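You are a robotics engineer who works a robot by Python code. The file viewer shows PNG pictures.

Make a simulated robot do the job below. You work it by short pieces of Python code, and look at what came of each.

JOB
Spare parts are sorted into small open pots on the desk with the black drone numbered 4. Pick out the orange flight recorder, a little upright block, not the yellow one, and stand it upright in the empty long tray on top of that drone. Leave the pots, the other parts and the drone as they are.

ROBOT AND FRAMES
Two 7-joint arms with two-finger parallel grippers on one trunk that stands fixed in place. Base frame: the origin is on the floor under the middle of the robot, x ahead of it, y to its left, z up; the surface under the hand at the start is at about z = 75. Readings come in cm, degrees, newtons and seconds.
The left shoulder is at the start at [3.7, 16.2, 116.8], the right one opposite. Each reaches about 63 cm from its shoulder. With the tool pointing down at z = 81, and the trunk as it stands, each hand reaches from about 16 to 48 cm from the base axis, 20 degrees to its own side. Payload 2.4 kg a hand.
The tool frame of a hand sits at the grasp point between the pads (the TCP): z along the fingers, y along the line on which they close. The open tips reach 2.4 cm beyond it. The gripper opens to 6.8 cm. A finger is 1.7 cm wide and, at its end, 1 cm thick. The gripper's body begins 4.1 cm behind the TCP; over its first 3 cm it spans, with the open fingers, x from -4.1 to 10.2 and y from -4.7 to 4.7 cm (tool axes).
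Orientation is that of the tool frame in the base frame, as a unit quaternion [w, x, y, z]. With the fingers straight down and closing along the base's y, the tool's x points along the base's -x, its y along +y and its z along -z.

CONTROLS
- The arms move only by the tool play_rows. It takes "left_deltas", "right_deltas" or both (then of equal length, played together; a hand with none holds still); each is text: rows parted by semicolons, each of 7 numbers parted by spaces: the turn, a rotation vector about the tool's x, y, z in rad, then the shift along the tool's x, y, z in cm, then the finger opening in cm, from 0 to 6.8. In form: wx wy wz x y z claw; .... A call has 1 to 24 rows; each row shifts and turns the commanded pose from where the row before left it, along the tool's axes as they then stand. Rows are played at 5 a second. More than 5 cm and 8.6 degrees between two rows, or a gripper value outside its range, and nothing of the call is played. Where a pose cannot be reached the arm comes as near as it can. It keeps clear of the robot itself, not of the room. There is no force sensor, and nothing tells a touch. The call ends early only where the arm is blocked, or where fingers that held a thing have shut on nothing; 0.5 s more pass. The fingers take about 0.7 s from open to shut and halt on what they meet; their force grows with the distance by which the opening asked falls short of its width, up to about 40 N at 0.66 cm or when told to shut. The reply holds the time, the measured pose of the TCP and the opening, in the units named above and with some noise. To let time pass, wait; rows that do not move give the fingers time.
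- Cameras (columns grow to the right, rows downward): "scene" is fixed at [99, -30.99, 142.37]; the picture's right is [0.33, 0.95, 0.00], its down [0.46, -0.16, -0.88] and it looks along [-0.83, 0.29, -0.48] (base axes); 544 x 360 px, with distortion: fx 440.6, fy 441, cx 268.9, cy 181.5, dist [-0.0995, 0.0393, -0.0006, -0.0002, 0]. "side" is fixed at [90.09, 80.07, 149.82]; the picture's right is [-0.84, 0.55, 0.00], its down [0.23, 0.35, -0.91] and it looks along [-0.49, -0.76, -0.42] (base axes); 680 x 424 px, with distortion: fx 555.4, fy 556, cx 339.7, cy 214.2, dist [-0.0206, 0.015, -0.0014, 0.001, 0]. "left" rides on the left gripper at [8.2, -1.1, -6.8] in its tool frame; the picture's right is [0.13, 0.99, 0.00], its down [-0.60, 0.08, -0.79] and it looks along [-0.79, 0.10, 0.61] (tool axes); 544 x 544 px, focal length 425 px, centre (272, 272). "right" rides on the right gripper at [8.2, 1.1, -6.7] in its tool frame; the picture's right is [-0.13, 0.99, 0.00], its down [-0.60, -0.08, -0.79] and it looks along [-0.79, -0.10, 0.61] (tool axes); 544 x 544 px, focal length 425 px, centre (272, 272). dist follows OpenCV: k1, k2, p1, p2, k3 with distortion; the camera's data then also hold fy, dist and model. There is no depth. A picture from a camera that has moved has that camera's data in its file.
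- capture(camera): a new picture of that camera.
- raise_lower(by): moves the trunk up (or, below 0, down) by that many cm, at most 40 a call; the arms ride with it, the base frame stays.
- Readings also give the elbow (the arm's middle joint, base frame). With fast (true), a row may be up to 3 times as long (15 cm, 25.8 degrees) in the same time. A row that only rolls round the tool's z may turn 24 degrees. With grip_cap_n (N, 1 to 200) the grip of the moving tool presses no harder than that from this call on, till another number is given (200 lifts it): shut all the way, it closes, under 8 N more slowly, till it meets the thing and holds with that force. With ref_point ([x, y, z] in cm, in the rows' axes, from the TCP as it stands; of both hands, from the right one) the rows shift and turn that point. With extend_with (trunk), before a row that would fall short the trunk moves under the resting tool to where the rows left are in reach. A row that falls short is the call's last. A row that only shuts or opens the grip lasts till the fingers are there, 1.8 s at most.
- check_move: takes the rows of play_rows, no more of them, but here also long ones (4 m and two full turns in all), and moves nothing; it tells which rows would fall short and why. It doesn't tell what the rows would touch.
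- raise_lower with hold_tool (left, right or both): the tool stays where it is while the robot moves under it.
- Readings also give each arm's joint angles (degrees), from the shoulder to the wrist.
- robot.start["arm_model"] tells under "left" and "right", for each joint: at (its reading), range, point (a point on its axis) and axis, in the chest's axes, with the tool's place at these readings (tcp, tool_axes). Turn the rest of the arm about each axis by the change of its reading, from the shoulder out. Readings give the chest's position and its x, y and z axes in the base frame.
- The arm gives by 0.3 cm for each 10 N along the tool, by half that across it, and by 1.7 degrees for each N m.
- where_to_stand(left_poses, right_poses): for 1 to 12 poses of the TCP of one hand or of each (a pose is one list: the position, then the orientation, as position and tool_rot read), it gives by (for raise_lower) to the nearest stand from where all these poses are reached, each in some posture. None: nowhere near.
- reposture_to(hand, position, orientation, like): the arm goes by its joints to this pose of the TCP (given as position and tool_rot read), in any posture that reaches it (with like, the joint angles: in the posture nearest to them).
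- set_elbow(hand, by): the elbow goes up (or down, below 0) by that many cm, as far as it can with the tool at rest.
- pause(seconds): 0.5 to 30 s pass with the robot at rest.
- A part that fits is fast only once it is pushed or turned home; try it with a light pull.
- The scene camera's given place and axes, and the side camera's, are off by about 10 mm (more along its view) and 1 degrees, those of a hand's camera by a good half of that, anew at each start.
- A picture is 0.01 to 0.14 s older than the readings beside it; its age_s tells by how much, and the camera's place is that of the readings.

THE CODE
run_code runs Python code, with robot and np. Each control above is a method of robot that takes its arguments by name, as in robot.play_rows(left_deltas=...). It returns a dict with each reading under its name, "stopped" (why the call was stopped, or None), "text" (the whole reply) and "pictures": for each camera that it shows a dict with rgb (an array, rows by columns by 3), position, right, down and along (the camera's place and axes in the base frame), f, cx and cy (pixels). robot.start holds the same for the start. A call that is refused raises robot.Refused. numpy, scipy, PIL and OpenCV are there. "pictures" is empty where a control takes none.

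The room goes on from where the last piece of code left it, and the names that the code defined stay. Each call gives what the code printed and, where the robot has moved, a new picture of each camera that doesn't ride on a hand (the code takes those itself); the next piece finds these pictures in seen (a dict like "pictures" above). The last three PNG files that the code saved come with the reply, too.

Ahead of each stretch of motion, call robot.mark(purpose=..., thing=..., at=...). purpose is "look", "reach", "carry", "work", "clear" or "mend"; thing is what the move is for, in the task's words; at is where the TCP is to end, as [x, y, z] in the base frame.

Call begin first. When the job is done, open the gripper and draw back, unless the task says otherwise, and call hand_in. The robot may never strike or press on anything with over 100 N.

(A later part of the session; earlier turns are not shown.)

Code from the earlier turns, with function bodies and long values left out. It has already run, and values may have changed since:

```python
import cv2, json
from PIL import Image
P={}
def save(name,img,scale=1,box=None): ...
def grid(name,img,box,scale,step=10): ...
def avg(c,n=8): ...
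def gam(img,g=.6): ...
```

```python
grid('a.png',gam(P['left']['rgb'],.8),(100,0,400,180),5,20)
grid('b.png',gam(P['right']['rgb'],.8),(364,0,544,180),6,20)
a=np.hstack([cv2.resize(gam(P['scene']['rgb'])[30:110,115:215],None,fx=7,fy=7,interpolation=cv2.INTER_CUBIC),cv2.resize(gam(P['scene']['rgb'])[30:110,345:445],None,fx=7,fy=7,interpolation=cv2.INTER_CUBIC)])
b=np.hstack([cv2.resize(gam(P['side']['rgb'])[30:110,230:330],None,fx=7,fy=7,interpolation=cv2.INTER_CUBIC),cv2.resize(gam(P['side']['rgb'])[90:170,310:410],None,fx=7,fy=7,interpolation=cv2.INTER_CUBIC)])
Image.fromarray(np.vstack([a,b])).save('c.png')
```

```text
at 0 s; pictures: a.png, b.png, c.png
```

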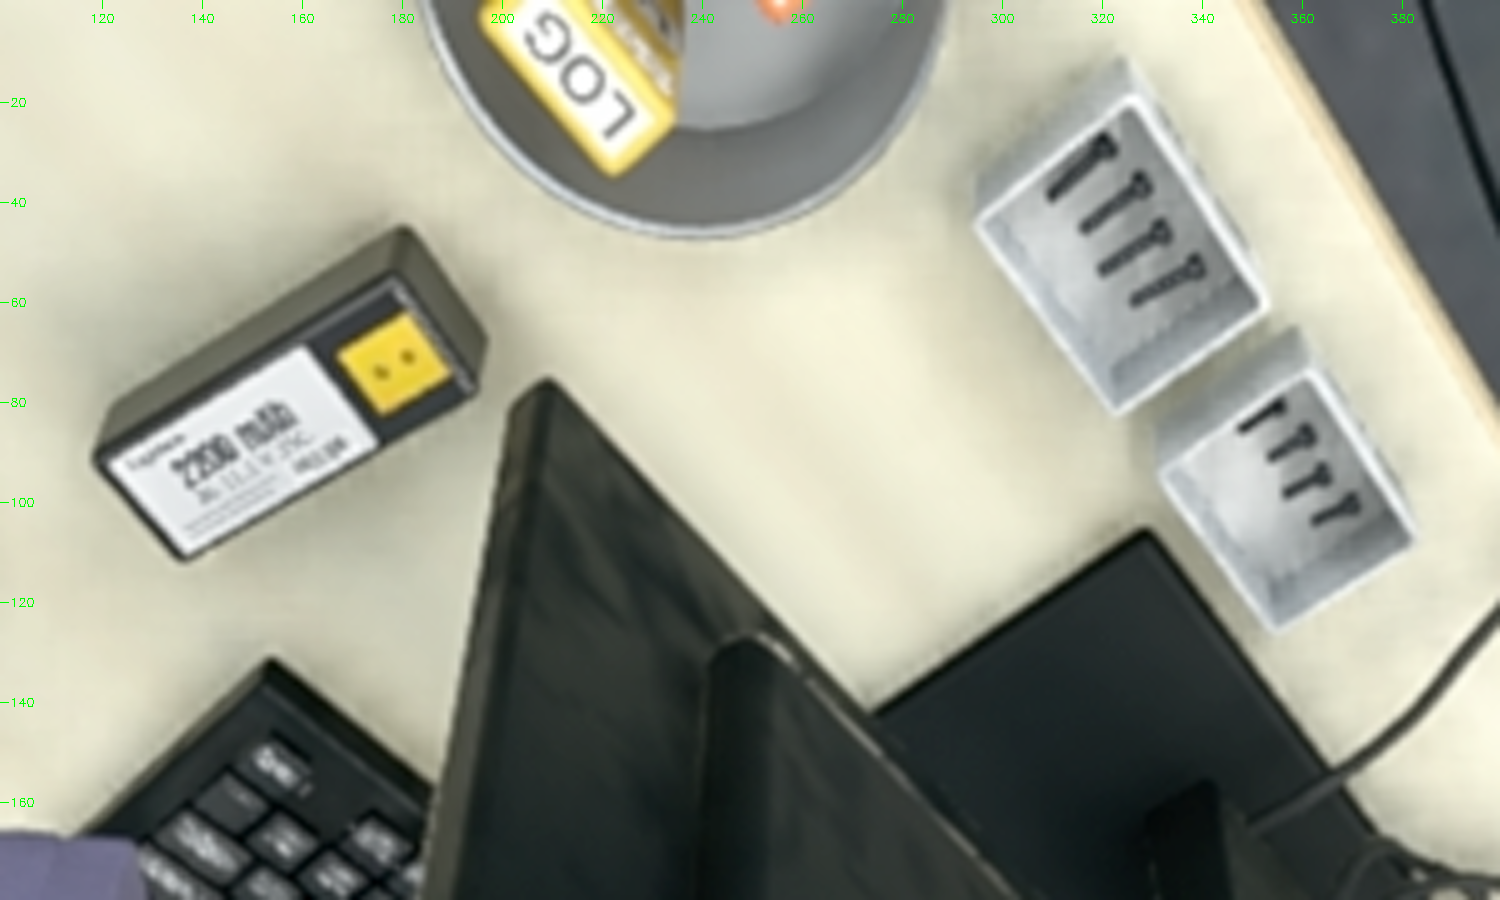

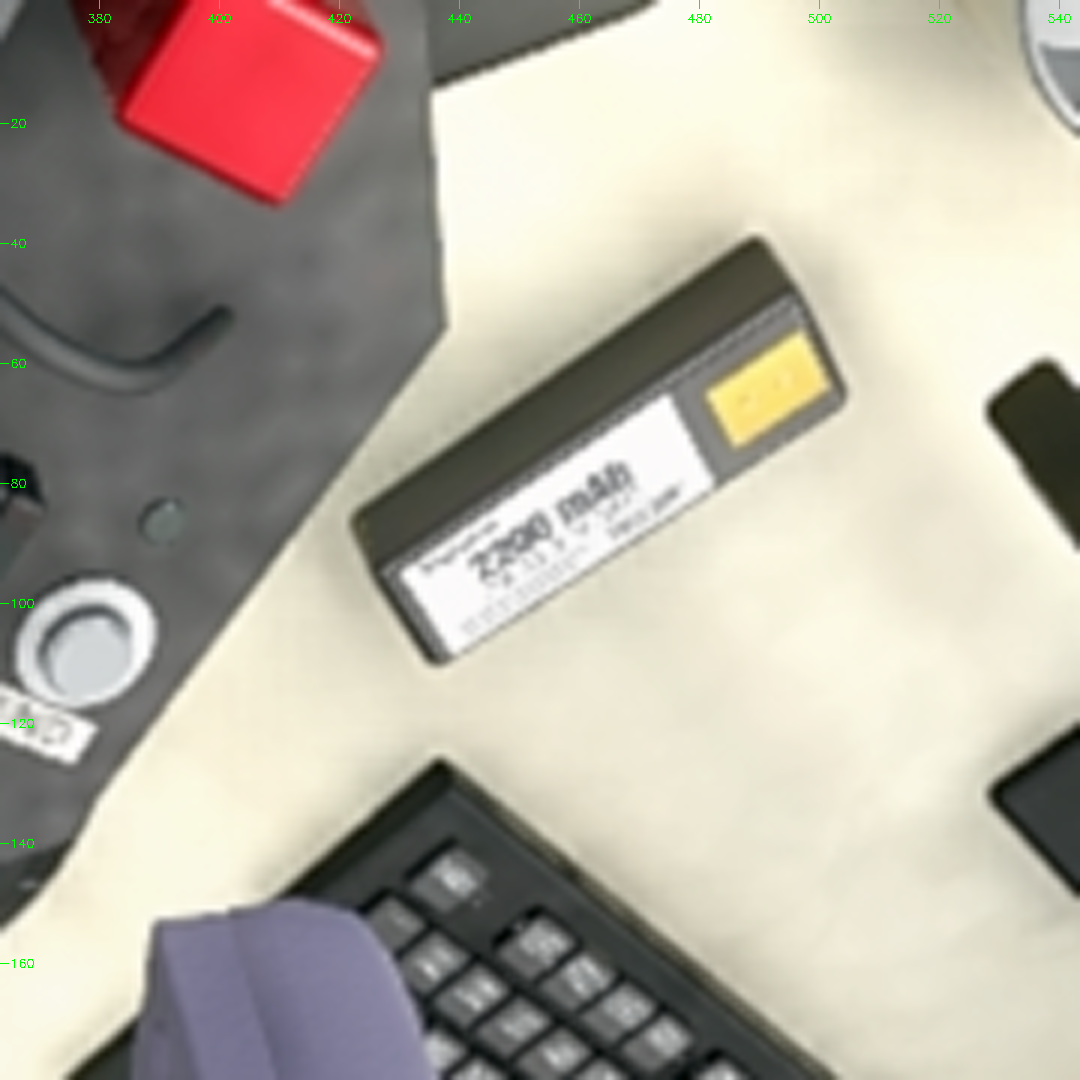

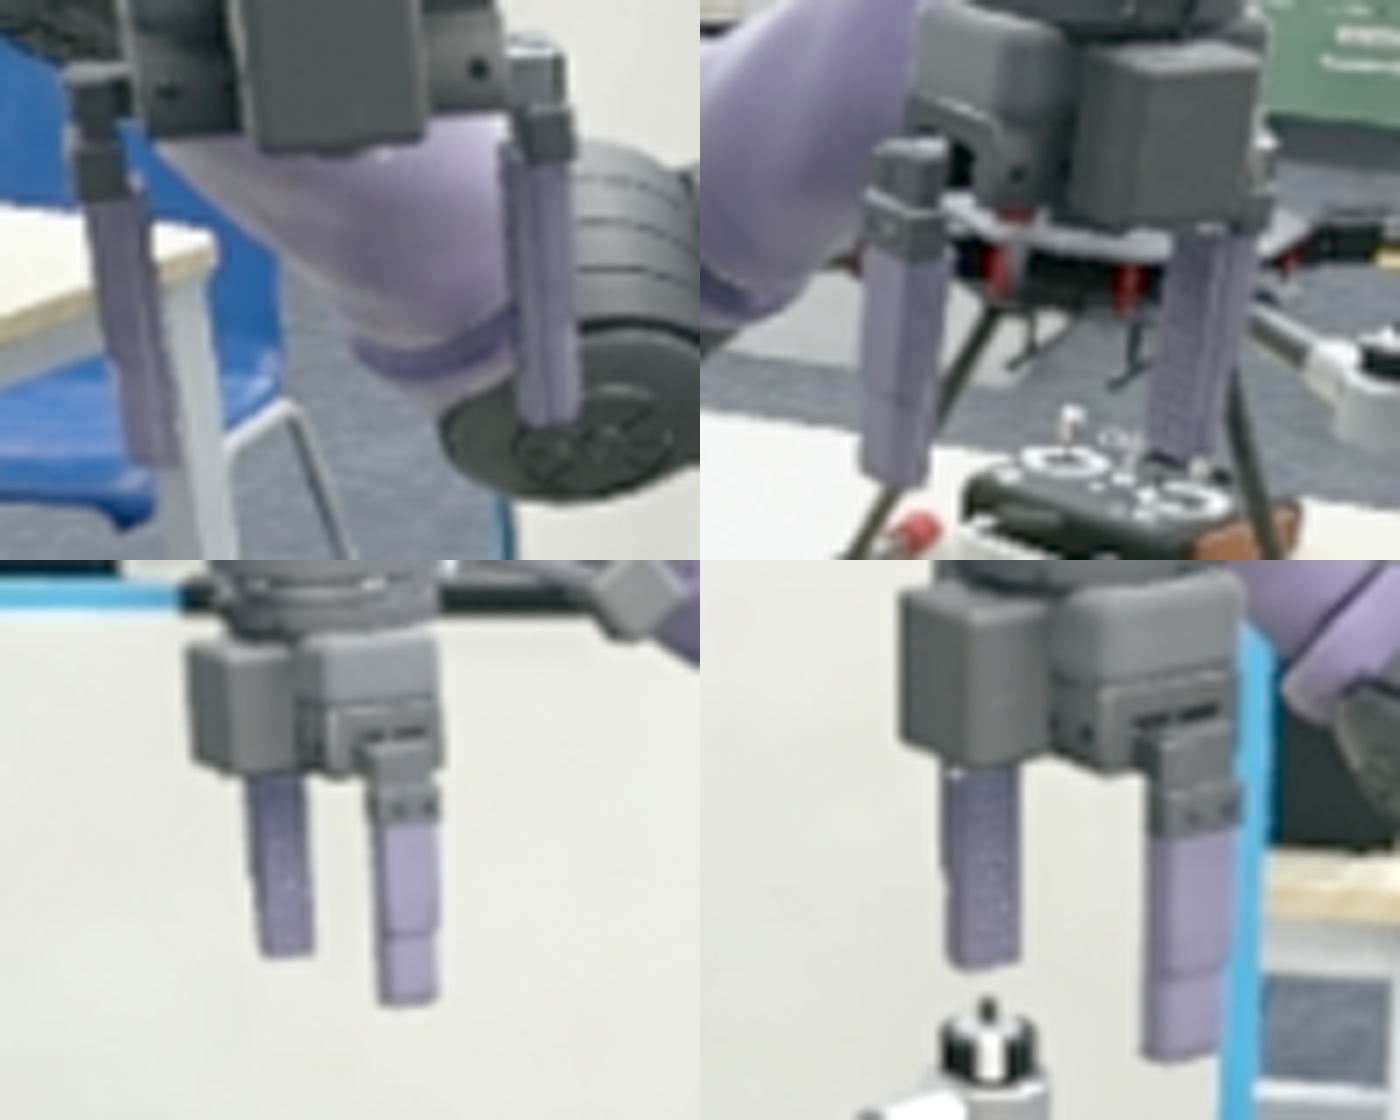

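```python
from scipy.spatial.transform import Rotation as R, Slerp
from scipy.optimize import least_squares
np.set_printoptions(precision=2,suppress=True,linewidth=150)
def camR(p):
    M=np.array([p['right'],p['down'],p['along']]).T
    u,s,v=np.linalg.svd(M); return u@v
def proj(p,X,d=np.zeros(6)):
    M=camR(p); pos=p['position']+M@d[:3]; M=M@R.from_rotvec(np.radians(d[3:])).as_matrix()
    q=(np.atleast_2d(X)-pos)@M; x=q[:,0]/q[:,2]; y=q[:,1]/q[:,2]
    if 'dist' in p:
        k1,k2,p1,p2,k3=p['dist']; r2=x*x+y*y; f=1+k1*r2+k2*r2**2+k3*r2**3
        x,y=x*f+2*p1*x*y+p2*(r2+2*x*x), y*f+p1*(r2+2*y*y)+2*p2*x*y
    return np.c_[p['f']*x+p['cx']-.5,p.get('fy',p['f'])*y+p['cy']-.5]
def ray(p,uv,d=np.zeros(6)):
    M=camR(p); pos=p['position']+M@d[:3]; M=M@R.from_rotvec(np.radians(d[3:])).as_matrix()
    K=np.array([[p['f'],0,p['cx']-.5],[0,p.get('fy',p['f']),p['cy']-.5],[0,0,1]])
    xy=cv2.undistortPoints(np.array([[uv]],float),K,np.array(p.get('dist',np.zeros(5)),float))[0,0]
    v=M@np.array([xy[0],xy[1],1]); return pos,v/np.linalg.norm(v)
def onz(p,uv,z,d=np.zeros(6)):
    o,v=ray(p,uv,d); return o+v*(z-o[2])/v[2]
def tri(rs):
    A=sum(np.eye(3)-np.outer(v,v) for o,v in rs); b=sum((np.eye(3)-np.outer(v,v))@o for o,v in rs); return np.linalg.solve(A,b)
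O={
'pins':dict(right=(284.1,78.5),scene=(190.5,250.9),side=(250.4,194.2)),
'bind':dict(right=(377.9,108.5),scene=(243,249.9),side=(251,205.7)),
'label':dict(right=(367.1,119.3),scene=(241.1,259.6),side=(243.9,209.1)),
'nut':dict(right=(256.9,137.5),scene=(176.1,273.5),side=(224.5,193.1)),
'red':dict(right=(405.1,13.5),scene=(230.5,202.4),side=(286.8,183.9)),
'A':dict(right=(289.5,165.5),scene=(200.8,289.3),side=(213.8,202.7)),
'B':dict(right=(205.9,135.9),scene=(144.1,281)),
'C':dict(right=(154.1,48.5),scene=(126.8,250.1)),
'D':dict(right=(437.9,53.5),scene=(262.9,235.4),side=(275.9,213.1)),
't+-':dict(right=(198.1,87.5),scene=(145.5,250.8),side=(240.9,180.1)),
't++':dict(right=(333.1,140.7),scene=(223.6,262.3),side=(234,200.9)),
't-+':dict(right=(370.5,83.5),scene=(233.5,238.5),side=(260.1,200.4)),
't--':dict(right=(221.5,15.9),scene=(161.4,229.8),side=(264,179.8)),
'box++':dict(right=(346.1,37.5),scene=(215.1,225.1),side=(270.8,190.8)),
'box+-':dict(right=(287.9,9.5),scene=(188.1,221.6)),
'gps':dict(scene=(175.3,178.9),side=(287,154.7)),
'baty':dict(left=(178.5,72.3),right=(491.3,64.5)),
'bat1':dict(left=(160.1,68.1),right=(474.7,65)),
'bat2':dict(left=(175.5,88.1),right=(482.7,80)),
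'bat3':dict(left=(136.9,110.7),right=(438.8,109)),
'bat4':dict(left=(120.9,91.9),right=(429.8,94.8)),
'esc':dict(left=(155.5,153.1),right=(438.8,146.2)),
'y++':dict(left=(222.5,35.9),side=(291.8,362.5),scene=(386.8,331.2)),
'y-+':dict(left=(235.1,23.9),side=(301.6,363.7),scene=(389.1,323.7)),
'y+-':dict(left=(194.7,1.9),side=(297.4,348.8),scene=(365.2,325.1)),
'y--':dict(side=(306.8,349.7),scene=(367.6,317.9)),
'o++':dict(left=(255.1,4.9),side=(315.6,365.6),scene=(392,314.9)),
'o-+':dict(side=(325.5,366.8),scene=(394.7,307.7)),
'o+-':dict(side=(320.5,351.8),scene=(371.3,308.7)),
'o--':dict(side=(330.6,352.8),scene=(374.3,301.8)),
'p1':dict(left=(294.5,43.9),side=(306.2,408.9)),
'p2':dict(left=(326.1,18.1),side=(330.5,413.1)),
}
S=robot.start
Lp=np.array(S['left_position']);Rp=np.array(S['right_position'])
KN=[(Rp+[0,-3.9,-2.4],dict(scene=(136.2,95.4),side=(270.5,85.5))),(Rp+[0,3.9,-2.4],dict(scene=(193.2,89.5),side=(287.8,92.4))),
(Lp+[0,-3.9,-2.4],dict(scene=(372.4,98.1),side=(350.1,147.1))),(Lp+[0,3.9,-2.4],dict(scene=(413.5,94.5),side=(378.4,160.2)))]
cams=['scene','side','left','right']
def base(c): return c.rstrip('0123456789')
def BA():
    names=list(O); X0=np.array([tri([ray(P[c],uv) for c,uv in O[n].items()]) for n in names])
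    def res(x):
        D={c:x[6*i:6*i+6] for i,c in enumerate(cams)}; X=x[24:].reshape(-1,3); r=[]
        for n,Xn in zip(names,X):
            for c,uv in O[n].items(): r+=list((proj(P[c],Xn,D[base(c)])[0]-uv)/.7)
        for Xn,ob in KN:
            for c,uv in ob.items(): r+=list((proj(P[c],Xn,D[base(c)])[0]-uv)/1.)
        for c in cams:
            s=np.array([.6,.6,1,.6,.6,.6])*(1 if c in('scene','side') else .55); r+=list(D[c]/s)
        return np.array(r)
    s=least_squares(res,np.r_[np.zeros(24),X0.ravel()],loss='soft_l1')
    D={c:s.x[6*i:6*i+6] for i,c in enumerate(cams)}; X=dict(zip(names,s.x[24:].reshape(-1,3)))
    for c in cams: print(c,D[c])
    for n in names: print(n,X[n],[ (c,(proj(P[c],X[n],D[base(c)])[0]-uv).round(1).tolist()) for c,uv in O[n].items()])
    for Xn,ob in KN: print([ (c,(proj(P[c],Xn,D[base(c)])[0]-uv).round(1).tolist()) for c,uv in ob.items()])
    return D,X
D,X=BA()
def T(**k): return tri([ray(P[c],uv,D[base(c)]) for c,uv in k.items()])
print('monitor top',T(left=(166,295),scene=(426.5,205.5),side=(251,218.7)))
print('mon bottom',T(left=(209,75),right=(537.5,59.5),side=(267,367)))
print('folded motor',T(scene=(289,287),side=(319,293)))
print('near motor',T(right=(374,284),side=(134.5,236)))
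print('white motor',T(scene=(133,163),side=(351,156)))
```

```text
scene [-0.89 -0.04 -0.04  0.06 -0.34  0.09]
side [-0.36 -0.07  0.84  0.13 -0.27 -0.04]
left [-0.   -0.29  0.6   0.13 -0.12  0.18]
right [ 0.23  0.25 -0.49 -0.21  0.59 -0.05]
pins [ 45.35 -26.16 101.92] [('right', [-0.1, -0.1]), ('scene', [0.3, -0.1]), ('side', [-0.2, -0.1])]
bind [ 48.41 -18.91 102.55] [('right', [-0.0, 0.1]), ('scene', [-0.0, -0.1]), ('side', [0.1, 0.2])]
label [ 49.74 -19.59 101.9 ] [('right', [-0.0, 0.0]), ('scene', [-0.0, 0.1]), ('side', [0.2, -0.0])]
nut [ 50.15 -29.   102.2 ] [('right', [-0.3, 0.1]), ('scene', [0.4, -0.1]), ('side', [0.2, 0.2])]
red [ 40.13 -18.45 105.83] [('right', [-0.1, -0.0]), ('scene', [0.4, 0.0]), ('side', [0.1, -0.2])]
A [ 53.82 -26.42 101.76] [('right', [0.4, -0.1]), ('scene', [-0.6, -0.1]), ('side', [-0.5, 0.1])]
B [ 49.77 -33.42 101.72] [('right', [-0.2, 0.0]), ('scene', [0.3, 0.0])]
C [ 42.   -35.34 101.83] [('right', [-0.1, 0.0]), ('scene', [0.1, 0.0])]
D [ 44.93 -14.68 101.75] [('right', [0.0, -0.1]), ('scene', [0.1, 0.2]), ('side', [-0.3, -0.4])]
t+- [ 44.68 -32.63 103.  ] [('right', [0.0, -0.1]), ('scene', [-0.0, 0.0]), ('side', [-0.2, -0.2])]
t++ [ 50.74 -22.49 102.93] [('right', [0.4, -0.1]), ('scene', [-0.7, 0.1]), ('side', [-0.4, -0.1])]
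t-+ [ 45.95 -19.7  103.01] [('right', [0.2, -0.0]), ('scene', [-0.2, 0.4]), ('side', [0.0, -0.4])]
t-- [ 40.01 -29.82 102.98] [('right', [0.1, 0.1]), ('scene', [-0.4, 0.2]), ('side', [0.5, -0.1])]
box++ [ 42.17 -21.66 103.5 ] [('right', [-0.0, 0.2]), ('scene', [-0.2, 0.0]), ('side', [1.2, 0.2])]
box+- [ 39.93 -25.43 103.56] [('right', [-0.1, -0.0]), ('scene', [0.3, -0.0])]
gps [ 35.77 -26.29 109.23] [('scene', [0.0, 0.1]), ('side', [0.0, -0.1])]
baty [59.62  0.47 78.02] [('left', [-0.0, 0.1]), ('right', [-0.0, -0.1])]
bat1 [59.37 -1.72 78.06] [('left', [-0.0, 0.3]), ('right', [-0.0, -0.3])]
bat2 [61.78 -0.02 77.89] [('left', [0.0, -0.0]), ('right', [0.0, 0.0])]
bat3 [65.44 -5.18 78.05] [('left', [0.0, -0.2]), ('right', [0.0, 0.3])]
bat4 [63.01 -6.86 78.09] [('left', [0.0, -0.2]), ('right', [0.0, 0.2])]
esc [72.77 -3.58 77.04] [('left', [0.0, -0.1]), ('right', [0.0, 0.1])]
y++ [53.22  5.83 81.31] [('left', [0.1, -0.2]), ('side', [-0.3, -0.4]), ('scene', [0.3, 0.2])]
y-+ [51.85  7.11 81.35] [('left', [0.3, -0.2]), ('side', [-0.2, -0.6]), ('scene', [0.1, 0.4])]
y+- [50.38  2.91 81.17] [('left', [0.1, 0.1]), ('side', [-0.1, 0.1]), ('scene', [-0.3, -0.1])]
y-- [49.04  4.21 81.25] [('side', [-0.1, 0.1]), ('scene', [-0.0, -0.1])]
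o++ [49.89  8.98 81.17] [('left', [-0.1, 0.0]), ('side', [0.1, 0.1]), ('scene', [0.0, -0.1])]
o-+ [48.6  10.36 81.32] [('side', [0.0, -0.0]), ('scene', [0.0, 0.0])]
o+- [47.13  6.1  81.18] [('side', [-0.1, 0.1]), ('scene', [-0.1, -0.1])]
o-- [45.77  7.52 81.29] [('side', [-0.2, 0.2]), ('scene', [-0.1, -0.3])]
p1 [54.83 14.02 77.37] [('left', [-0.2, 0.1]), ('side', [0.4, 0.1])]
p2 [51.68 17.09 77.25] [('left', [-0.2, 0.2]), ('side', [0.5, 0.1])]
[('scene', [0.8, -0.5]), ('side', [0.2, 0.7])]
[('scene', [-0.9, -0.6]), ('side', [-0.2, 0.5])]
[('scene', [-0.0, 0.4]), ('side', [0.0, 0.1])]
[('scene', [-0.1, -0.5]), ('side', [-0.5, 0.1])]
monitor top [ 58.43   4.05 111.43]
mon bottom [57.73  4.46 81.29]
folded motor [39.11 -7.72 84.03]
near motor [ 72.48 -17.57 102.84]
white motor [ 14.31 -32.51 103.06]
at 0 s; pictures: none, as the robot has not moved
```

```python
rim={'side':[(270+x/12-.5,334+y/12-.5) for x,y in [(540,118),(400,140),(250,222),(183,360),(250,490),(400,560),(540,578),(700,545),(830,450),(875,340),(810,205),(680,135)]],
'scene':[(335+x/12-.5,280+y/12-.5) for x,y in [(500,215),(350,235),(250,305),(205,420),(250,550),(360,655),(500,712),(620,728),(720,713),(800,335),(660,243)]],
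'left':[(100+x/5-.5,y/5-.5) for x,y in [(425,10),(455,95),(520,172),(600,218),(700,235),(800,210),(880,145),(940,40)]]}
def f(x): return np.concatenate([[np.linalg.norm(onz(P[c],uv,x[2],D[c])[:2]-x[:2])-x[3] for uv in rim[c]] for c in rim])
s=least_squares(f,[49,6,80,5.5]); print('pot',s.x,np.abs(s.fun).max()); pot=s.x
oc=np.mean([X[k] for k in ['o++','o+-','o-+','o--']],0); yc=np.mean([X[k] for k in ['y++','y+-','y-+','y--']],0)
u=X['o++']+X['o-+']-X['o+-']-X['o--']; print(oc,yc,np.degrees(np.arctan2(u[1],u[0])))
tc=np.mean([X[k] for k in ['t++','t+-','t-+','t--']],0);u=X['t++']+X['t-+']-X['t+-']-X['t--']; print(tc,np.degrees(np.arctan2(u[1],u[0])))
R0=R.from_matrix(np.diag([-1.,1,-1]))
def ori(yaw,tilt=0,roll=0):
    # yaw: heading of -x tool; tilt>0: fingers lean forward along the heading
    return R.from_euler('z',yaw,degrees=True)*R.from_euler('y',-tilt,degrees=True)*R.from_euler('x',roll,degrees=True)*R0
def q(r): x=r.as_quat(); return [float(x[3]),float(x[0]),float(x[1]),float(x[2])]
def pose(p,r): return [float(a) for a in p]+q(r)
print(ori(45,30).as_matrix())
def wts(**k):
    try:
        r=robot.where_to_stand(**k); return r['text']
    except robot.Refused as e: return 'ref '+str(e)
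for h in ['left','right']:
  for t in [0,15,30,45]:
    print(h,t,'pot',wts(**{h+'_poses':[pose([47.85,8.24,80.5],ori(45.8,t))]}))
    for y in [59.4,0,-30.6,-60]:
        print('    tray',y,wts(**{h+'_poses':[pose([45.35,-26.16,107],ori(y,t))]}))
```

```text
pot [49.17  6.98 80.43  5.43] 0.1576439370314322
[47.85  8.24 81.24] [51.12  5.02 81.27] 45.63198424805784
[ 45.34 -26.16 102.98] 59.36719654704974
[[-0.61 -0.71  0.35]
 [-0.61  0.71  0.35]
 [-0.5   0.   -0.87]]
left 0 pot by: -30.0
    tray 59.4 by: None
    tray 0 by: None
    tray -30.6 by: None
    tray -60 by: None
left 15 pot by: -30.0
    tray 59.4 by: None
    tray 0 by: None
    tray -30.6 by: None
    tray -60 by: None
left 30 pot by: -30.0
    tray 59.4 by: None
    tray 0 by: None
    tray -30.6 by: None
    tray -60 by: None
left 45 pot by: -20.0
    tray 59.4 by: None
    tray 0 by: None
    tray -30.6 by: None
    tray -60 by: None
right 0 pot by: None
    tray 59.4 by: 0.0
    tray 0 by: 0.0
    tray -30.6 by: 0.0
    tray -60 by: 0.0
right 15 pot by: None
    tray 59.4 by: 0.0
    tray 0 by: 0.0
    tray -30.6 by: 0.0
    tray -60 by: 0.0
right 30 pot by: -10.0
    tray 59.4 by: 0.0
    tray 0 by: 0.0
    tray -30.6 by: 0.0
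    tray -60 by: 0.0
right 45 pot by: -20.0
    tray 59.4 by: 0.0
    tray 0 by: 0.0
    tray -30.6 by: 0.0
    tray -60 by: 0.0
at 0 s; pictures: scene, side
```

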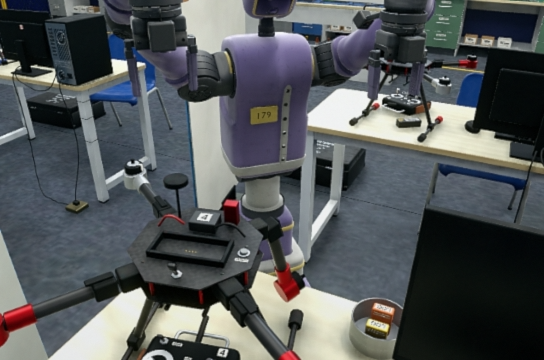

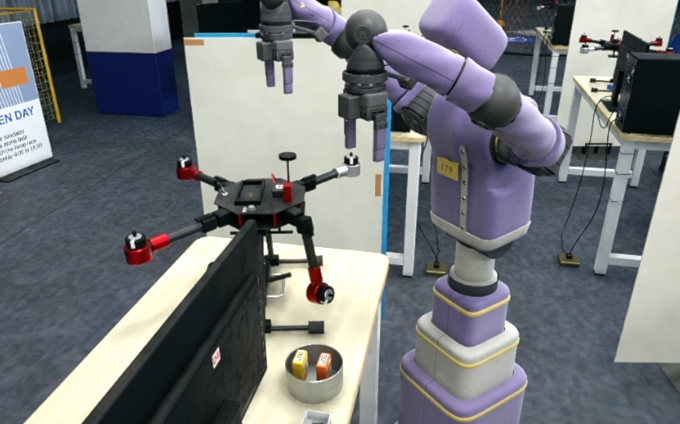

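```python
AM=S['arm_model']; CP=np.array(S['chest position']); CA=np.array(S['chest axes']).T
def fk(h,qd,dz=0):
    m=AM[h]; Rm=np.eye(3); t=np.zeros(3); pts=[]
    for i in range(7):
        p=np.array(m['point'][i]); a=np.array(m['axis'][i]); a=a/np.linalg.norm(a)
        pts.append(Rm@p+t)
        Ri=R.from_rotvec(a*np.radians(qd[i]-m['at'][i])).as_matrix()
        t=Rm@(p-Ri@p)+t; Rm=Rm@Ri
    tcp=Rm@np.array(m['tcp'])+t; ax=Rm@np.array(m['tool_axes']).T
    off=CP+[0,0,dz]
    return CA@tcp+off, CA@ax, np.array(pts)@CA.T+off
print(fk('right',S['right_joint angles']))
def ik(h,p,r,q0,dz=0,w=.002,elb=None):
    rg=np.array(AM[h]['range']); q0=np.clip(q0,rg[:,0]+.01,rg[:,1]-.01)
    def f(x):
        t,a,pts=fk(h,x,dz); e=np.r_[t-p,20*(R.from_matrix(a)*r.inv()).as_rotvec(),w*(x-q0)]
        return e
    s=least_squares(f,q0,bounds=(rg[:,0],rg[:,1])); return s.x,np.linalg.norm(s.fun[:6])
FL=R.from_euler('z',180,degrees=True)
G=np.array([47.65,8.03,80.3])
rng=np.random.default_rng(0); rg=np.array(AM['right']['range'])
for nm,r in [('norm',ori(45.6,32)),('flip',ori(45.6,32)*FL)]:
    print(nm)
    for k in range(8):
        q0=np.array(S['right_joint angles']) if k==0 else rng.uniform(rg[:,0],rg[:,1])
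        x,e=ik('right',G,r,q0,-8)
        if e<.3: print(k,x,round(e,2),fk('right',x,-8)[2][3])
print(T(scene=(271,222),side=(305,219)),'hinge')
print(onz(P['left'],(443,447),111.3,D['left']),onz(P['left'],(176,291),111.3,D['left']))
```

```text
(array([ 36.16, -26.29, 126.54]), array([[-1.  ,  0.  ,  0.01],
       [ 0.  ,  1.  ,  0.  ],
       [-0.01,  0.  , -1.  ]]), array([[  3.66, -10.08, 116.81],
       [  3.66, -16.19, 116.82],
       [  7.03, -20.57, 121.4 ],
       [ 16.81, -29.03, 132.36],
       [ 22.95, -29.72, 136.66],
       [ 36.06, -26.3 , 143.14],
       [ 36.09, -26.3 , 137.63]]))
norm
0 [  85.75   -4.87 -121.26   46.96  -79.3    30.41 -171.8 ] 0.0 [ 26.86 -11.92 104.05]
1 [  90.19   -8.25 -134.15   47.02  117.59  -24.72    4.06] 0.0 [ 26.89 -10.89 105.41]
5 [  50.47  -16.52  -22.72   46.93 -164.     64.88  160.37] 0.01 [21.73 -8.41 94.94]
7 [  76.32   -1.49  -97.49   47.1  -103.11   41.18 -172.  ] 0.02 [ 26.27 -12.96 101.22]
flip
0 [  93.75  -12.58 -147.     46.91  -39.71   20.08   -6.11] 0.01 [ 26.69  -9.58 106.49]
4 [  81.9    -2.96 -111.16   47.    -90.21   35.01    9.02] 0.0 [ 26.69 -12.51 102.88]
[ 39.79 -11.57 100.3 ] hinge
[ 93.71  41.56 111.3 ] [ 58.18   4.65 111.3 ]
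at 0 s; pictures: none, as the robot has not moved
```

```python
from scipy.interpolate import PchipInterpolator, CubicSpline
def seg(a,b,r,n=None):
    a=np.array(a,float);b=np.array(b,float); n=n or max(2,int(np.linalg.norm(b-a)/max(r*.6,.5))+1)
    return [np.r_[a+(b-a)*t,r] for t in np.linspace(0,1,n)]
dc=np.array([43.4,-25.0])
def obstacles(dz):
    o={}
    o['plate']=[np.r_[dc+rr*np.array([np.cos(a),np.sin(a)]),z,1] for rr in (0,3,6,8,9.7) for a in np.linspace(0,6.283,40) for z in (100.8,98)]
    o['fold']=seg([41,-15,99.5],[39.6,-11,99.5],2.2)+seg([39.6,-11,99.5],[39.1,-7.7,84],1.8)+seg([39.1,-7.7,84],[38.3,-5,85],2.8)
    o['warm']=seg([34,-27.4,99.7],[14.3,-32.5,100],1.8)+seg([14.3,-32.5,99],[14.3,-32.5,102],2.7)
    o['narm']=seg([53,-22.5,99.7],[72.5,-17.6,100],1.8)
    o['gps']=[np.r_[35.8,-26.3,108.8,2.2]]
    o['red']=seg([40.1,-18.45,102],[40.1,-18.45,105],1.5)
    m=np.array([.695,.72,0]); 
    o['mon']=[np.r_[np.array([58.6,4.6,z])+m*s,1.] for s in np.arange(0,30,1.5) for z in np.arange(81,111.5,1.5)]+[np.r_[np.array([57.6,5.6,z])+m*s,2.] for s in np.arange(7,30,1.5) for z in np.arange(85,105,1.5)]
    t,a,pts=fk('left',S['left_joint angles'],dz)
    o['left']=hand(Lp+[0,0,dz],R0,6.8,-1)+seg(pts[5],pts[3],3.8)
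    return {k:np.array(v) for k,v in o.items()}
def hand(p,r,op,sg=1,block=False):
    L=[]
    for s in (-1,1): L+=seg([0,s*(op/2+.5),1.6],[0,s*(op/2+.5),-6],1.)
    L+=seg([0,-1.8,-7],[0,1.8,-7],2.7)+[np.r_[-2.6,0,-6.6,2.4]]+seg([0,0,-9],[0,0,-16.6],3.4)+[np.r_[8.4,1.1*sg,-7.2,2.7]]+seg([3,0,-10],[8,sg,-8.5],1.6)
    L=np.array(L); L[:,:3]=r.apply(L[:,:3])+p; L=list(L)
    if block: L+=seg(p+[0,0,-3.6],p,2.4)
    return L
def clear(p,r,qd,dz,op,obs,block=False):
    t,a,pts=fk('right',qd,dz)
    B={'hand':np.array(hand(p,r,op,1,block)),'arm':np.array(seg(pts[5],pts[4],3.7)+seg(pts[4],pts[3],4.1)+seg(pts[3],pts[1],4.3))}
    out=[]
    for bn,b in B.items():
        for k,o in obs.items():
            out.append((round(float((np.linalg.norm(b[:,None,:3]-o[None,:,:3],axis=2)-b[:,None,3]-o[None,:,3]).min()),1),bn+'-'+k))
    return sorted(out)[:3]
def curve(pts,n,ease=.6):
    pts=np.array(pts,float); d=np.r_[0,np.cumsum(np.linalg.norm(np.diff(pts,axis=0),axis=1))]
    c=PchipInterpolator(d/d[-1],pts); t=np.linspace(0,1,n+1)[1:]; s=(1-ease)*t+ease*(3*t*t-2*t**3)
    return c(s),s
def rows(p,r,ps,rs,ops):
    out=[]
    for p2,r2,o in zip(ps,rs,ops):
        w=(r.inv()*r2).as_rotvec(); d=r.inv().apply(p2-p)
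        out.append(' '.join('%.5f'%a for a in np.r_[w,d])+' %.2f'%o); p,r=p2,r2
    return '; '.join(out)
def sim(ps,rs,ops,q0,dz,block=False):
    obs=obstacles(dz); x=np.array(q0,float)
    for p,r,o in zip(ps,rs,ops):
        x,e=ik('right',p,r,x,dz); print(p.round(1),x.round(0),round(e,2),fk('right',x,dz)[2][3].round(0),clear(p,r,x,dz,o,obs,block))
    return x
TILT=32
RG=ori(45.6,TILT)*FL; RT=ori(59.4,TILT)*FL
dz=-8
ps,s=curve([Rp+[0,0,dz],[44,-16,116],[48,-5,110.5],[48.5,2.5,101],[47.6,7.2,91],[47.0,7.4,86.5]],24)
rs=Slerp([0,1],R.concatenate([R0,RG]))(np.clip(np.arange(1,25)/17,0,1))
x=sim(ps,rs,np.linspace(6.8,3,24),S['right_joint angles'],dz)
x=sim([G],[RG],[3],x,dz)
ps,s=curve([G,G+[0,0,7.5],[48.5,3,101],[48.5,-5,110],[47,-17,112],[45.3,-26,110.5]],24)
rs=Slerp([0,1],R.concatenate([RG,RT]))(np.clip((s-.4)/.5,0,1))
x=sim(ps,rs,[2]*24,x,dz,True)
x=sim([np.array([45.2,-26.4,106.9])],[RT],[4],x,dz)
```

```text
[ 37.7 -25.6 118.2] [ 145.   33. -125.   48.  -54.  115. -162.] 0.0 [ 18. -27. 124.] [(5.2, 'hand-gps'), (9.8, 'hand-red'), (11.2, 'arm-warm')]
[ 38.5 -24.5 118.1] [ 143.   30. -126.   43.  -51.  115. -155.] 0.0 [ 19. -26. 124.] [(4.6, 'hand-gps'), (9.5, 'hand-red'), (11.4, 'arm-warm')]
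[ 39.6 -23.2 117.8] [ 140.   26. -127.   37.  -47.  115. -148.] 0.0 [ 20. -25. 124.] [(4.2, 'hand-gps'), (9.2, 'hand-red'), (11.6, 'arm-warm')]
[ 40.7 -21.6 117.5] [ 137.   22. -128.   31.  -44.  115. -142.] 0.0 [ 22. -23. 123.] [(4.3, 'hand-gps'), (9.2, 'hand-red'), (11.8, 'arm-warm')]
[ 41.8 -19.9 117.1] [ 134.   18. -130.   24.  -39.  115. -135.] 0.0 [ 23. -22. 123.] [(5.1, 'hand-gps'), (8.2, 'hand-red'), (12.0, 'arm-warm')]
[ 43.  -18.  116.6] [ 131.   13. -135.   16.  -31.  115. -129.] 0.04 [ 24. -20. 122.] [(6.5, 'hand-gps'), (7.1, 'hand-red'), (11.7, 'hand-plate')]
[ 44. -16. 116.] [ 129.   10. -134.   13.  -29.  113. -119.] 0.11 [ 24. -18. 121.] [(6.5, 'hand-red'), (8.4, 'hand-gps'), (11.1, 'hand-plate')]
[ 45.1 -13.7 115.2] [ 127.    8. -134.   13.  -27.  110. -109.] 0.09 [ 25. -18. 120.] [(6.7, 'hand-red'), (10.3, 'hand-plate'), (10.4, 'hand-fold')]
[ 46.1 -11.3 114.2] [ 125.    5. -133.   13.  -26.  106.  -99.] 0.01 [ 25. -16. 120.] [(7.7, 'hand-red'), (8.5, 'hand-left'), (9.8, 'hand-fold')]
[ 47.1  -8.8 113. ] [ 127.    7. -133.   24.  -24.   95.  -87.] 0.0 [ 25. -17. 120.] [(6.8, 'hand-left'), (9.3, 'hand-fold'), (9.5, 'hand-red')]
[ 47.8  -6.4 111.5] [ 128.    7. -133.   33.  -23.   86.  -76.] 0.0 [ 25. -17. 121.] [(5.8, 'hand-left'), (9.3, 'hand-fold'), (10.8, 'hand-mon')]
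[ 48.1  -4.3 109.9] [ 129.    8. -135.   42.  -22.   76.  -66.] 0.0 [ 24. -17. 121.] [(5.3, 'hand-left'), (9.2, 'hand-mon'), (9.6, 'hand-fold')]
[ 48.3  -2.3 107.9] [ 130.    7. -136.   50.  -21.   66.  -56.] 0.0 [ 24. -17. 121.] [(5.1, 'hand-left'), (8.0, 'hand-mon'), (10.3, 'hand-fold')]
[ 48.4  -0.5 105.6] [ 130.    6. -139.   56.  -20.   57.  -46.] 0.0 [ 24. -17. 121.] [(5.7, 'hand-left'), (6.4, 'hand-mon'), (8.5, 'arm-left')]
[ 48.5   1.2 103.2] [ 130.    3. -142.   61.  -19.   48.  -37.] 0.0 [ 24. -16. 121.] [(4.7, 'hand-mon'), (5.1, 'hand-left'), (6.8, 'arm-left')]
[ 48.5   2.6 100.8] [ 129.    0. -145.   65.  -18.   40.  -28.] 0.0 [ 24. -15. 121.] [(3.8, 'hand-mon'), (4.6, 'hand-left'), (5.1, 'arm-left')]
[48.4  4.  98.6] [ 128.   -3. -147.   67.  -18.   33.  -17.] 0.0 [ 25. -13. 120.] [(3.3, 'arm-left'), (3.5, 'hand-left'), (3.5, 'hand-mon')]
[48.2  5.3 96.4] [ 125.   -6. -147.   67.  -21.   30.  -14.] 0.0 [ 25. -12. 119.] [(2.5, 'arm-left'), (2.8, 'hand-left'), (3.9, 'hand-mon')]
[48.   6.3 94.3] [ 122.   -7. -147.   66.  -23.   27.  -11.] 0.0 [ 26. -12. 118.] [(2.7, 'arm-left'), (3.0, 'hand-left'), (4.5, 'hand-mon')]
[47.8  7.  92.3] [ 119.   -9. -147.   65.  -26.   25.   -9.] 0.0 [ 26. -11. 117.] [(3.5, 'arm-left'), (4.0, 'hand-left'), (5.0, 'hand-mon')]
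[47.5  7.2 90.5] [ 116.   -9. -147.   65.  -30.   23.   -6.] 0.0 [ 26. -11. 116.] [(4.6, 'arm-left'), (5.3, 'hand-mon'), (5.4, 'hand-left')]
[47.3  7.3 88.9] [ 114.   -9. -147.   65.  -33.   21.   -4.] 0.0 [ 26. -11. 115.] [(5.5, 'arm-fold'), (5.5, 'hand-mon'), (5.6, 'arm-left')]
[47.2  7.4 87.6] [ 111.   -9. -147.   64.  -36.   20.   -2.] 0.0 [ 27. -11. 114.] [(4.9, 'arm-fold'), (5.7, 'hand-mon'), (6.5, 'arm-left')]
[47.   7.4 86.5] [ 110.   -9. -147.   64.  -39.   19.   -0.] 0.0 [ 27. -11. 113.] [(4.4, 'arm-fold'), (5.9, 'hand-fold'), (5.9, 'hand-mon')]
[47.6  8.  80.3] [  94.  -12. -147.   47.  -40.   20.   -6.] 0.0 [ 27. -10. 106.] [(2.5, 'arm-fold'), (5.1, 'hand-fold'), (5.6, 'hand-mon')]
[47.6  8.  81.4] [  97.  -12. -147.   50.  -40.   20.   -5.] 0.0 [ 27. -10. 108.] [(2.6, 'arm-fold'), (5.3, 'hand-fold'), (5.6, 'hand-mon')]
[47.6  8.  82.8] [ 100.  -12. -147.   53.  -40.   20.   -3.] 0.0 [ 27. -10. 109.] [(3.0, 'arm-fold'), (5.4, 'hand-fold'), (5.6, 'hand-mon')]
[47.6  8.  84.5] [ 103.  -11. -146.   56.  -39.   21.   -2.] 0.0 [ 27. -10. 110.] [(3.7, 'arm-fold'), (5.6, 'hand-mon'), (5.9, 'hand-fold')]
[47.6  8.  86.5] [ 107.  -10. -146.   59.  -39.   22.   -2.] 0.0 [ 27. -10. 112.] [(4.5, 'arm-fold'), (5.6, 'hand-mon'), (6.7, 'hand-fold')]
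[47.7  8.  88.6] [ 111.   -9. -144.   61.  -38.   23.   -1.] 0.0 [ 27. -11. 114.] [(5.6, 'arm-fold'), (5.6, 'arm-left'), (5.6, 'hand-mon')]
[47.8  7.6 90.9] [ 115.   -8. -143.   63.  -37.   26.   -2.] 0.0 [ 26. -11. 115.] [(4.1, 'arm-left'), (4.9, 'hand-left'), (5.3, 'hand-mon')]
[48.   6.9 93.4] [ 118.   -5. -141.   65.  -37.   29.   -3.] 0.0 [ 26. -12. 117.] [(3.0, 'arm-left'), (3.3, 'hand-left'), (4.8, 'hand-mon')]
[48.2  5.7 96. ] [ 121.   -3. -140.   66.  -36.   32.   -5.] 0.0 [ 26. -13. 118.] [(2.3, 'arm-left'), (2.6, 'hand-left'), (4.1, 'hand-mon')]
[48.4  4.4 98.5] [ 124.    1. -138.   67.  -35.   35.   -7.] 0.0 [ 25. -15. 119.] [(2.9, 'arm-left'), (3.2, 'hand-left'), (3.5, 'hand-mon')]
[ 48.5   3.  101. ] [ 127.    3. -137.   67.  -35.   39.   -8.] 0.0 [ 25. -16. 120.] [(3.3, 'hand-mon'), (3.9, 'hand-left'), (4.3, 'arm-left')]
[ 48.5   1.4 103.6] [ 130.    7. -135.   66.  -34.   44.  -12.] 0.0 [ 24. -17. 121.] [(4.2, 'hand-mon'), (4.3, 'hand-left'), (6.0, 'arm-left')]
[ 48.5  -0.5 106.3] [ 132.   10. -133.   65.  -33.   50.  -16.] 0.0 [ 24. -19. 122.] [(5.1, 'hand-left'), (6.1, 'hand-mon'), (8.0, 'arm-left')]
[ 48.5  -2.6 108.6] [ 133.   13. -132.   62.  -32.   55.  -21.] 0.0 [ 23. -20. 122.] [(7.0, 'hand-left'), (8.4, 'hand-mon'), (8.8, 'hand-fold')]
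[ 48.5  -4.9 110. ] [ 134.   16. -131.   60.  -31.   60.  -25.] 0.0 [ 23. -21. 122.] [(8.2, 'hand-fold'), (9.0, 'hand-plate'), (9.2, 'hand-left')]
[ 48.4  -7.4 110.7] [ 134.   20. -130.   60.  -31.   63.  -30.] 0.0 [ 22. -22. 122.] [(7.3, 'hand-plate'), (7.6, 'hand-fold'), (8.9, 'hand-red')]
[ 48.1 -10.2 111.3] [ 135.   24. -130.   59.  -31.   66.  -34.] 0.0 [ 22. -24. 122.] [(5.7, 'hand-plate'), (7.1, 'hand-fold'), (7.9, 'hand-red')]
[ 47.6 -13.  111.7] [ 135.   28. -130.   58.  -32.   70.  -39.] 0.0 [ 21. -26. 122.] [(4.6, 'hand-plate'), (5.9, 'hand-red'), (6.5, 'hand-fold')]
[ 47.2 -15.6 112. ] [ 135.   31. -130.   57.  -32.   73.  -43.] 0.0 [ 21. -27. 122.] [(4.2, 'hand-plate'), (4.5, 'hand-red'), (6.2, 'hand-fold')]
[ 46.9 -17.9 112. ] [ 135.   34. -130.   55.  -32.   76.  -47.] 0.0 [ 21. -28. 121.] [(3.7, 'hand-red'), (4.2, 'hand-plate'), (6.4, 'hand-fold')]
[ 46.5 -20.1 111.8] [ 135.   36. -130.   53.  -32.   79.  -51.] 0.0 [ 20. -29. 121.] [(3.4, 'hand-red'), (4.0, 'hand-plate'), (6.1, 'hand-gps')]
[ 46.1 -22.  111.5] [ 135.   38. -130.   52.  -33.   80.  -54.] 0.0 [ 20. -29. 121.] [(3.7, 'hand-red'), (3.8, 'hand-plate'), (5.6, 'hand-gps')]
[ 45.8 -23.6 111.2] [ 134.   40. -131.   51.  -33.   82.  -56.] 0.0 [ 20. -30. 120.] [(3.4, 'hand-plate'), (4.2, 'hand-red'), (5.3, 'hand-gps')]
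[ 45.5 -24.9 110.8] [ 134.   41. -131.   50.  -33.   83.  -58.] 0.0 [ 19. -31. 120.] [(3.1, 'hand-plate'), (4.9, 'hand-red'), (5.2, 'hand-gps')]
[ 45.3 -26.  110.5] [ 134.   43. -131.   50.  -34.   83.  -60.] 0.0 [ 19. -31. 120.] [(2.8, 'hand-plate'), (4.9, 'hand-gps'), (5.5, 'hand-red')]
[ 45.2 -26.4 106.9] [ 132.   47. -132.   57.  -35.   77.  -60.] 0.0 [ 19. -32. 118.] [(2.7, 'hand-gps'), (2.8, 'hand-plate'), (4.4, 'hand-red')]
at 0 s; pictures: none, as the robot has not moved
```

```python
def overlay(name,c,p,sph,box,scale):
    im=cv2.resize(np.ascontiguousarray(gam(p['rgb'])[box[1]:box[3],box[0]:box[2]]),None,fx=scale,fy=scale,interpolation=cv2.INTER_CUBIC)
    for s_ in sph:
        uv=proj(p,s_[:3],D[c])[0]; rr=s_[3]*p['f']/((s_[:3]-p['position'])@p['along'])
        cv2.circle(im,(int((uv[0]-box[0]+.5)*scale),int((uv[1]-box[1]+.5)*scale)),int(rr*scale),(0,255,0),1)
    Image.fromarray(im).save(name)
ob=obstacles(0)
sp=np.vstack([ob['fold'][::2],ob['left'][::2],ob['gps']])
overlay('a.png','scene',P['scene'],sp,(150,0,470,330),3.5)
overlay('b.png','side',P['side'],sp,(230,0,560,330),3.5)
def swivel(p,r,dz):
    obs=obstacles(dz); x=np.array([94,-12,-146,47,-40,20,-6.])
    for q3 in [-146,-130,-110,-90,-70,-50]:
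        def f(y):
            t,a,pts=fk('right',y,dz); return np.r_[t-p,20*(R.from_matrix(a)*r.inv()).as_rotvec(),.1*(y[2]-q3)]
        s=least_squares(f,x,bounds=(rg[:,0],rg[:,1])); x=s.x
        print('  ',x.round(0),round(np.linalg.norm(s.fun[:6]),2),fk('right',x,dz)[2][3].round(1),clear(p,r,x,dz,3,obs)[:2])
for t,dz in [(30,-6),(30,-8),(32,-6),(28,-10),(35,-4)]:
    print(t,dz); swivel(G,ori(45.6,t)*FL,dz)
def cur(r=None):
    r=r or robot.capture(camera='scene'); w=r['right_tool_rot']; return np.array(r['right_position']),R.from_quat([w[1],w[2],w[3],w[0]])
p0,r0=cur(S)
r=robot.check_move(right_deltas=rows(p0,r0,[np.array([44,-12,117.]),np.array([48,1,103.]),G+[0,0,6],G],[Slerp([0,1],R.concatenate([R0,RG]))(.5),RG,RG,RG],[3]*4)); print(r['text'])
```

```text
30 -6
   [  87.  -15. -146.   37.  -39.   25.  -11.] 0.0 [ 26.   -8.8 105.9] [(3.0, 'arm-fold'), (5.4, 'hand-fold')]
   [  83.  -11. -130.   37.  -62.   30.   -3.] 0.0 [ 26.1  -9.8 104.9] [(2.1, 'arm-fold'), (5.4, 'hand-fold')]
   [  78.   -7. -110.   37.  -86.   36.    1.] 0.0 [ 25.9 -10.7 103.3] [(1.6, 'arm-fold'), (5.4, 'hand-fold')]
   [  71.   -6.  -90.   37. -106.   43.   -0.] 0.0 [ 25.3 -11.  101.7] [(1.7, 'arm-fold'), (5.4, 'hand-fold')]
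   [  65.   -7.  -70.   37. -124.   50.   -4.] 0.0 [ 24.5 -10.7 100.1] [(2.0, 'arm-fold'), (5.4, 'hand-fold')]
   [  59.  -11.  -50.   37. -141.   55.  -11.] 0.0 [23.5 -9.8 98.8] [(2.8, 'arm-fold'), (5.4, 'hand-fold')]
30 -8
   [  93.  -13. -146.   44.  -40.   24.   -7.] 0.0 [ 26.6  -9.3 106.1] [(2.7, 'arm-fold'), (5.4, 'hand-fold')]
   [  88.   -8. -130.   44.  -65.   30.    3.] 0.0 [ 26.7 -10.7 104.8] [(1.5, 'arm-fold'), (5.4, 'hand-fold')]
   [  82.   -4. -110.   44.  -88.   38.    6.] 0.0 [ 26.6 -11.9 102.8] [(0.9, 'arm-fold'), (4.8, 'arm-plate')]
   [  74.   -3.  -90.   44. -107.   46.    4.] 0.0 [ 25.9 -12.3 100.6] [(1.0, 'arm-fold'), (4.9, 'arm-plate')]
   [  66.   -4.  -70.   44. -125.   54.   -0.] 0.0 [ 25.  -11.9  98.5] [(1.4, 'arm-fold'), (5.4, 'hand-fold')]
   [  59.   -8.  -50.   44. -141.   60.   -7.] 0.0 [ 23.8 -10.7  96.8] [(2.3, 'arm-fold'), (5.4, 'hand-fold')]
32 -6
   [  88.  -13. -146.   40.  -40.   21.   -9.] 0.0 [ 26.2  -9.2 106.3] [(2.6, 'arm-fold'), (5.1, 'hand-fold')]
   [  84.   -9. -130.   40.  -66.   26.    1.] 0.0 [ 26.3 -10.5 105.1] [(1.8, 'arm-fold'), (5.1, 'hand-fold')]
   [  78.   -5. -110.   40.  -89.   34.    4.] 0.0 [ 26.  -11.5 103.3] [(1.2, 'arm-fold'), (5.1, 'hand-fold')]
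   [  71.   -4.  -90.   40. -108.   42.    2.] 0.0 [ 25.4 -11.9 101.4] [(1.3, 'arm-fold'), (5.1, 'hand-fold')]
   [  63.   -5.  -70.   40. -125.   48.   -3.] 0.0 [ 24.4 -11.5  99.6] [(1.7, 'arm-fold'), (5.1, 'hand-fold')]
   [  57.   -9.  -50.   40. -141.   54.  -10.] 0.0 [ 23.3 -10.5  98.1] [(2.5, 'arm-fold'), (5.1, 'hand-fold')]
28 -10
   [  97.  -13. -146.   46.  -38.   28.   -6.] 0.0 [ 26.7  -9.2 105.8] [(2.8, 'arm-fold'), (5.5, 'hand-fold')]
   [  92.   -8. -130.   46.  -63.   33.    3.] 0.0 [ 27.  -10.7 104.4] [(1.5, 'arm-fold'), (5.5, 'hand-fold')]
   [  85.   -4. -110.   46.  -86.   42.    7.] 0.0 [ 26.9 -11.9 102.2] [(0.6, 'arm-fold'), (4.7, 'arm-plate')]
   [  77.   -3.  -90.   46. -106.   51.    5.] 0.0 [ 26.4 -12.4  99.8] [(0.8, 'arm-fold'), (4.6, 'arm-plate')]
   [  69.   -4.  -70.   46. -123.   59.    1.] 0.0 [ 25.5 -11.9  97.5] [(1.2, 'arm-fold'), (5.5, 'hand-fold')]
   [  62.   -8.  -50.   46. -141.   66.   -6.] 0.0 [ 24.3 -10.7  95.7] [(2.0, 'arm-fold'), (5.5, 'hand-fold')]
35 -4
   [  83.  -13. -146.   37.  -38.   17.  -14.] 0.0 [ 25.7  -9.2 106.3] [(2.6, 'arm-fold'), (4.4, 'hand-fold')]
   [  79.   -9. -130.   37.  -65.   21.   -3.] 0.0 [ 25.7 -10.3 105.3] [(2.0, 'arm-fold'), (4.4, 'hand-fold')]
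   [  74.   -6. -110.   37.  -89.   28.    1.] 0.0 [ 25.4 -11.2 103.8] [(1.7, 'arm-fold'), (4.4, 'hand-fold')]
   [  67.   -5.  -90.   37. -108.   35.   -1.] 0.0 [ 24.7 -11.5 102.1] [(1.7, 'arm-fold'), (4.4, 'hand-fold')]
   [  61.   -6.  -70.   37. -124.   42.   -6.] 0.0 [ 23.8 -11.2 100.7] [(2.0, 'arm-fold'), (4.4, 'hand-fold')]
   [  55.   -9.  -50.   37. -140.   47.  -13.] 0.0 [ 22.8 -10.3  99.5] [(2.6, 'arm-fold'), (4.4, 'hand-fold')]
right hand would fall short: row 4 (row 4: the arm is stretched; short by 2.0 cm and 0.0 degrees; the last pose is in reach with the trunk moved by -10.0 cm; with extend_with the robot looks for a place from which the rows are in reach)
at 0 s; pictures: scene, side, a.png, b.png
```

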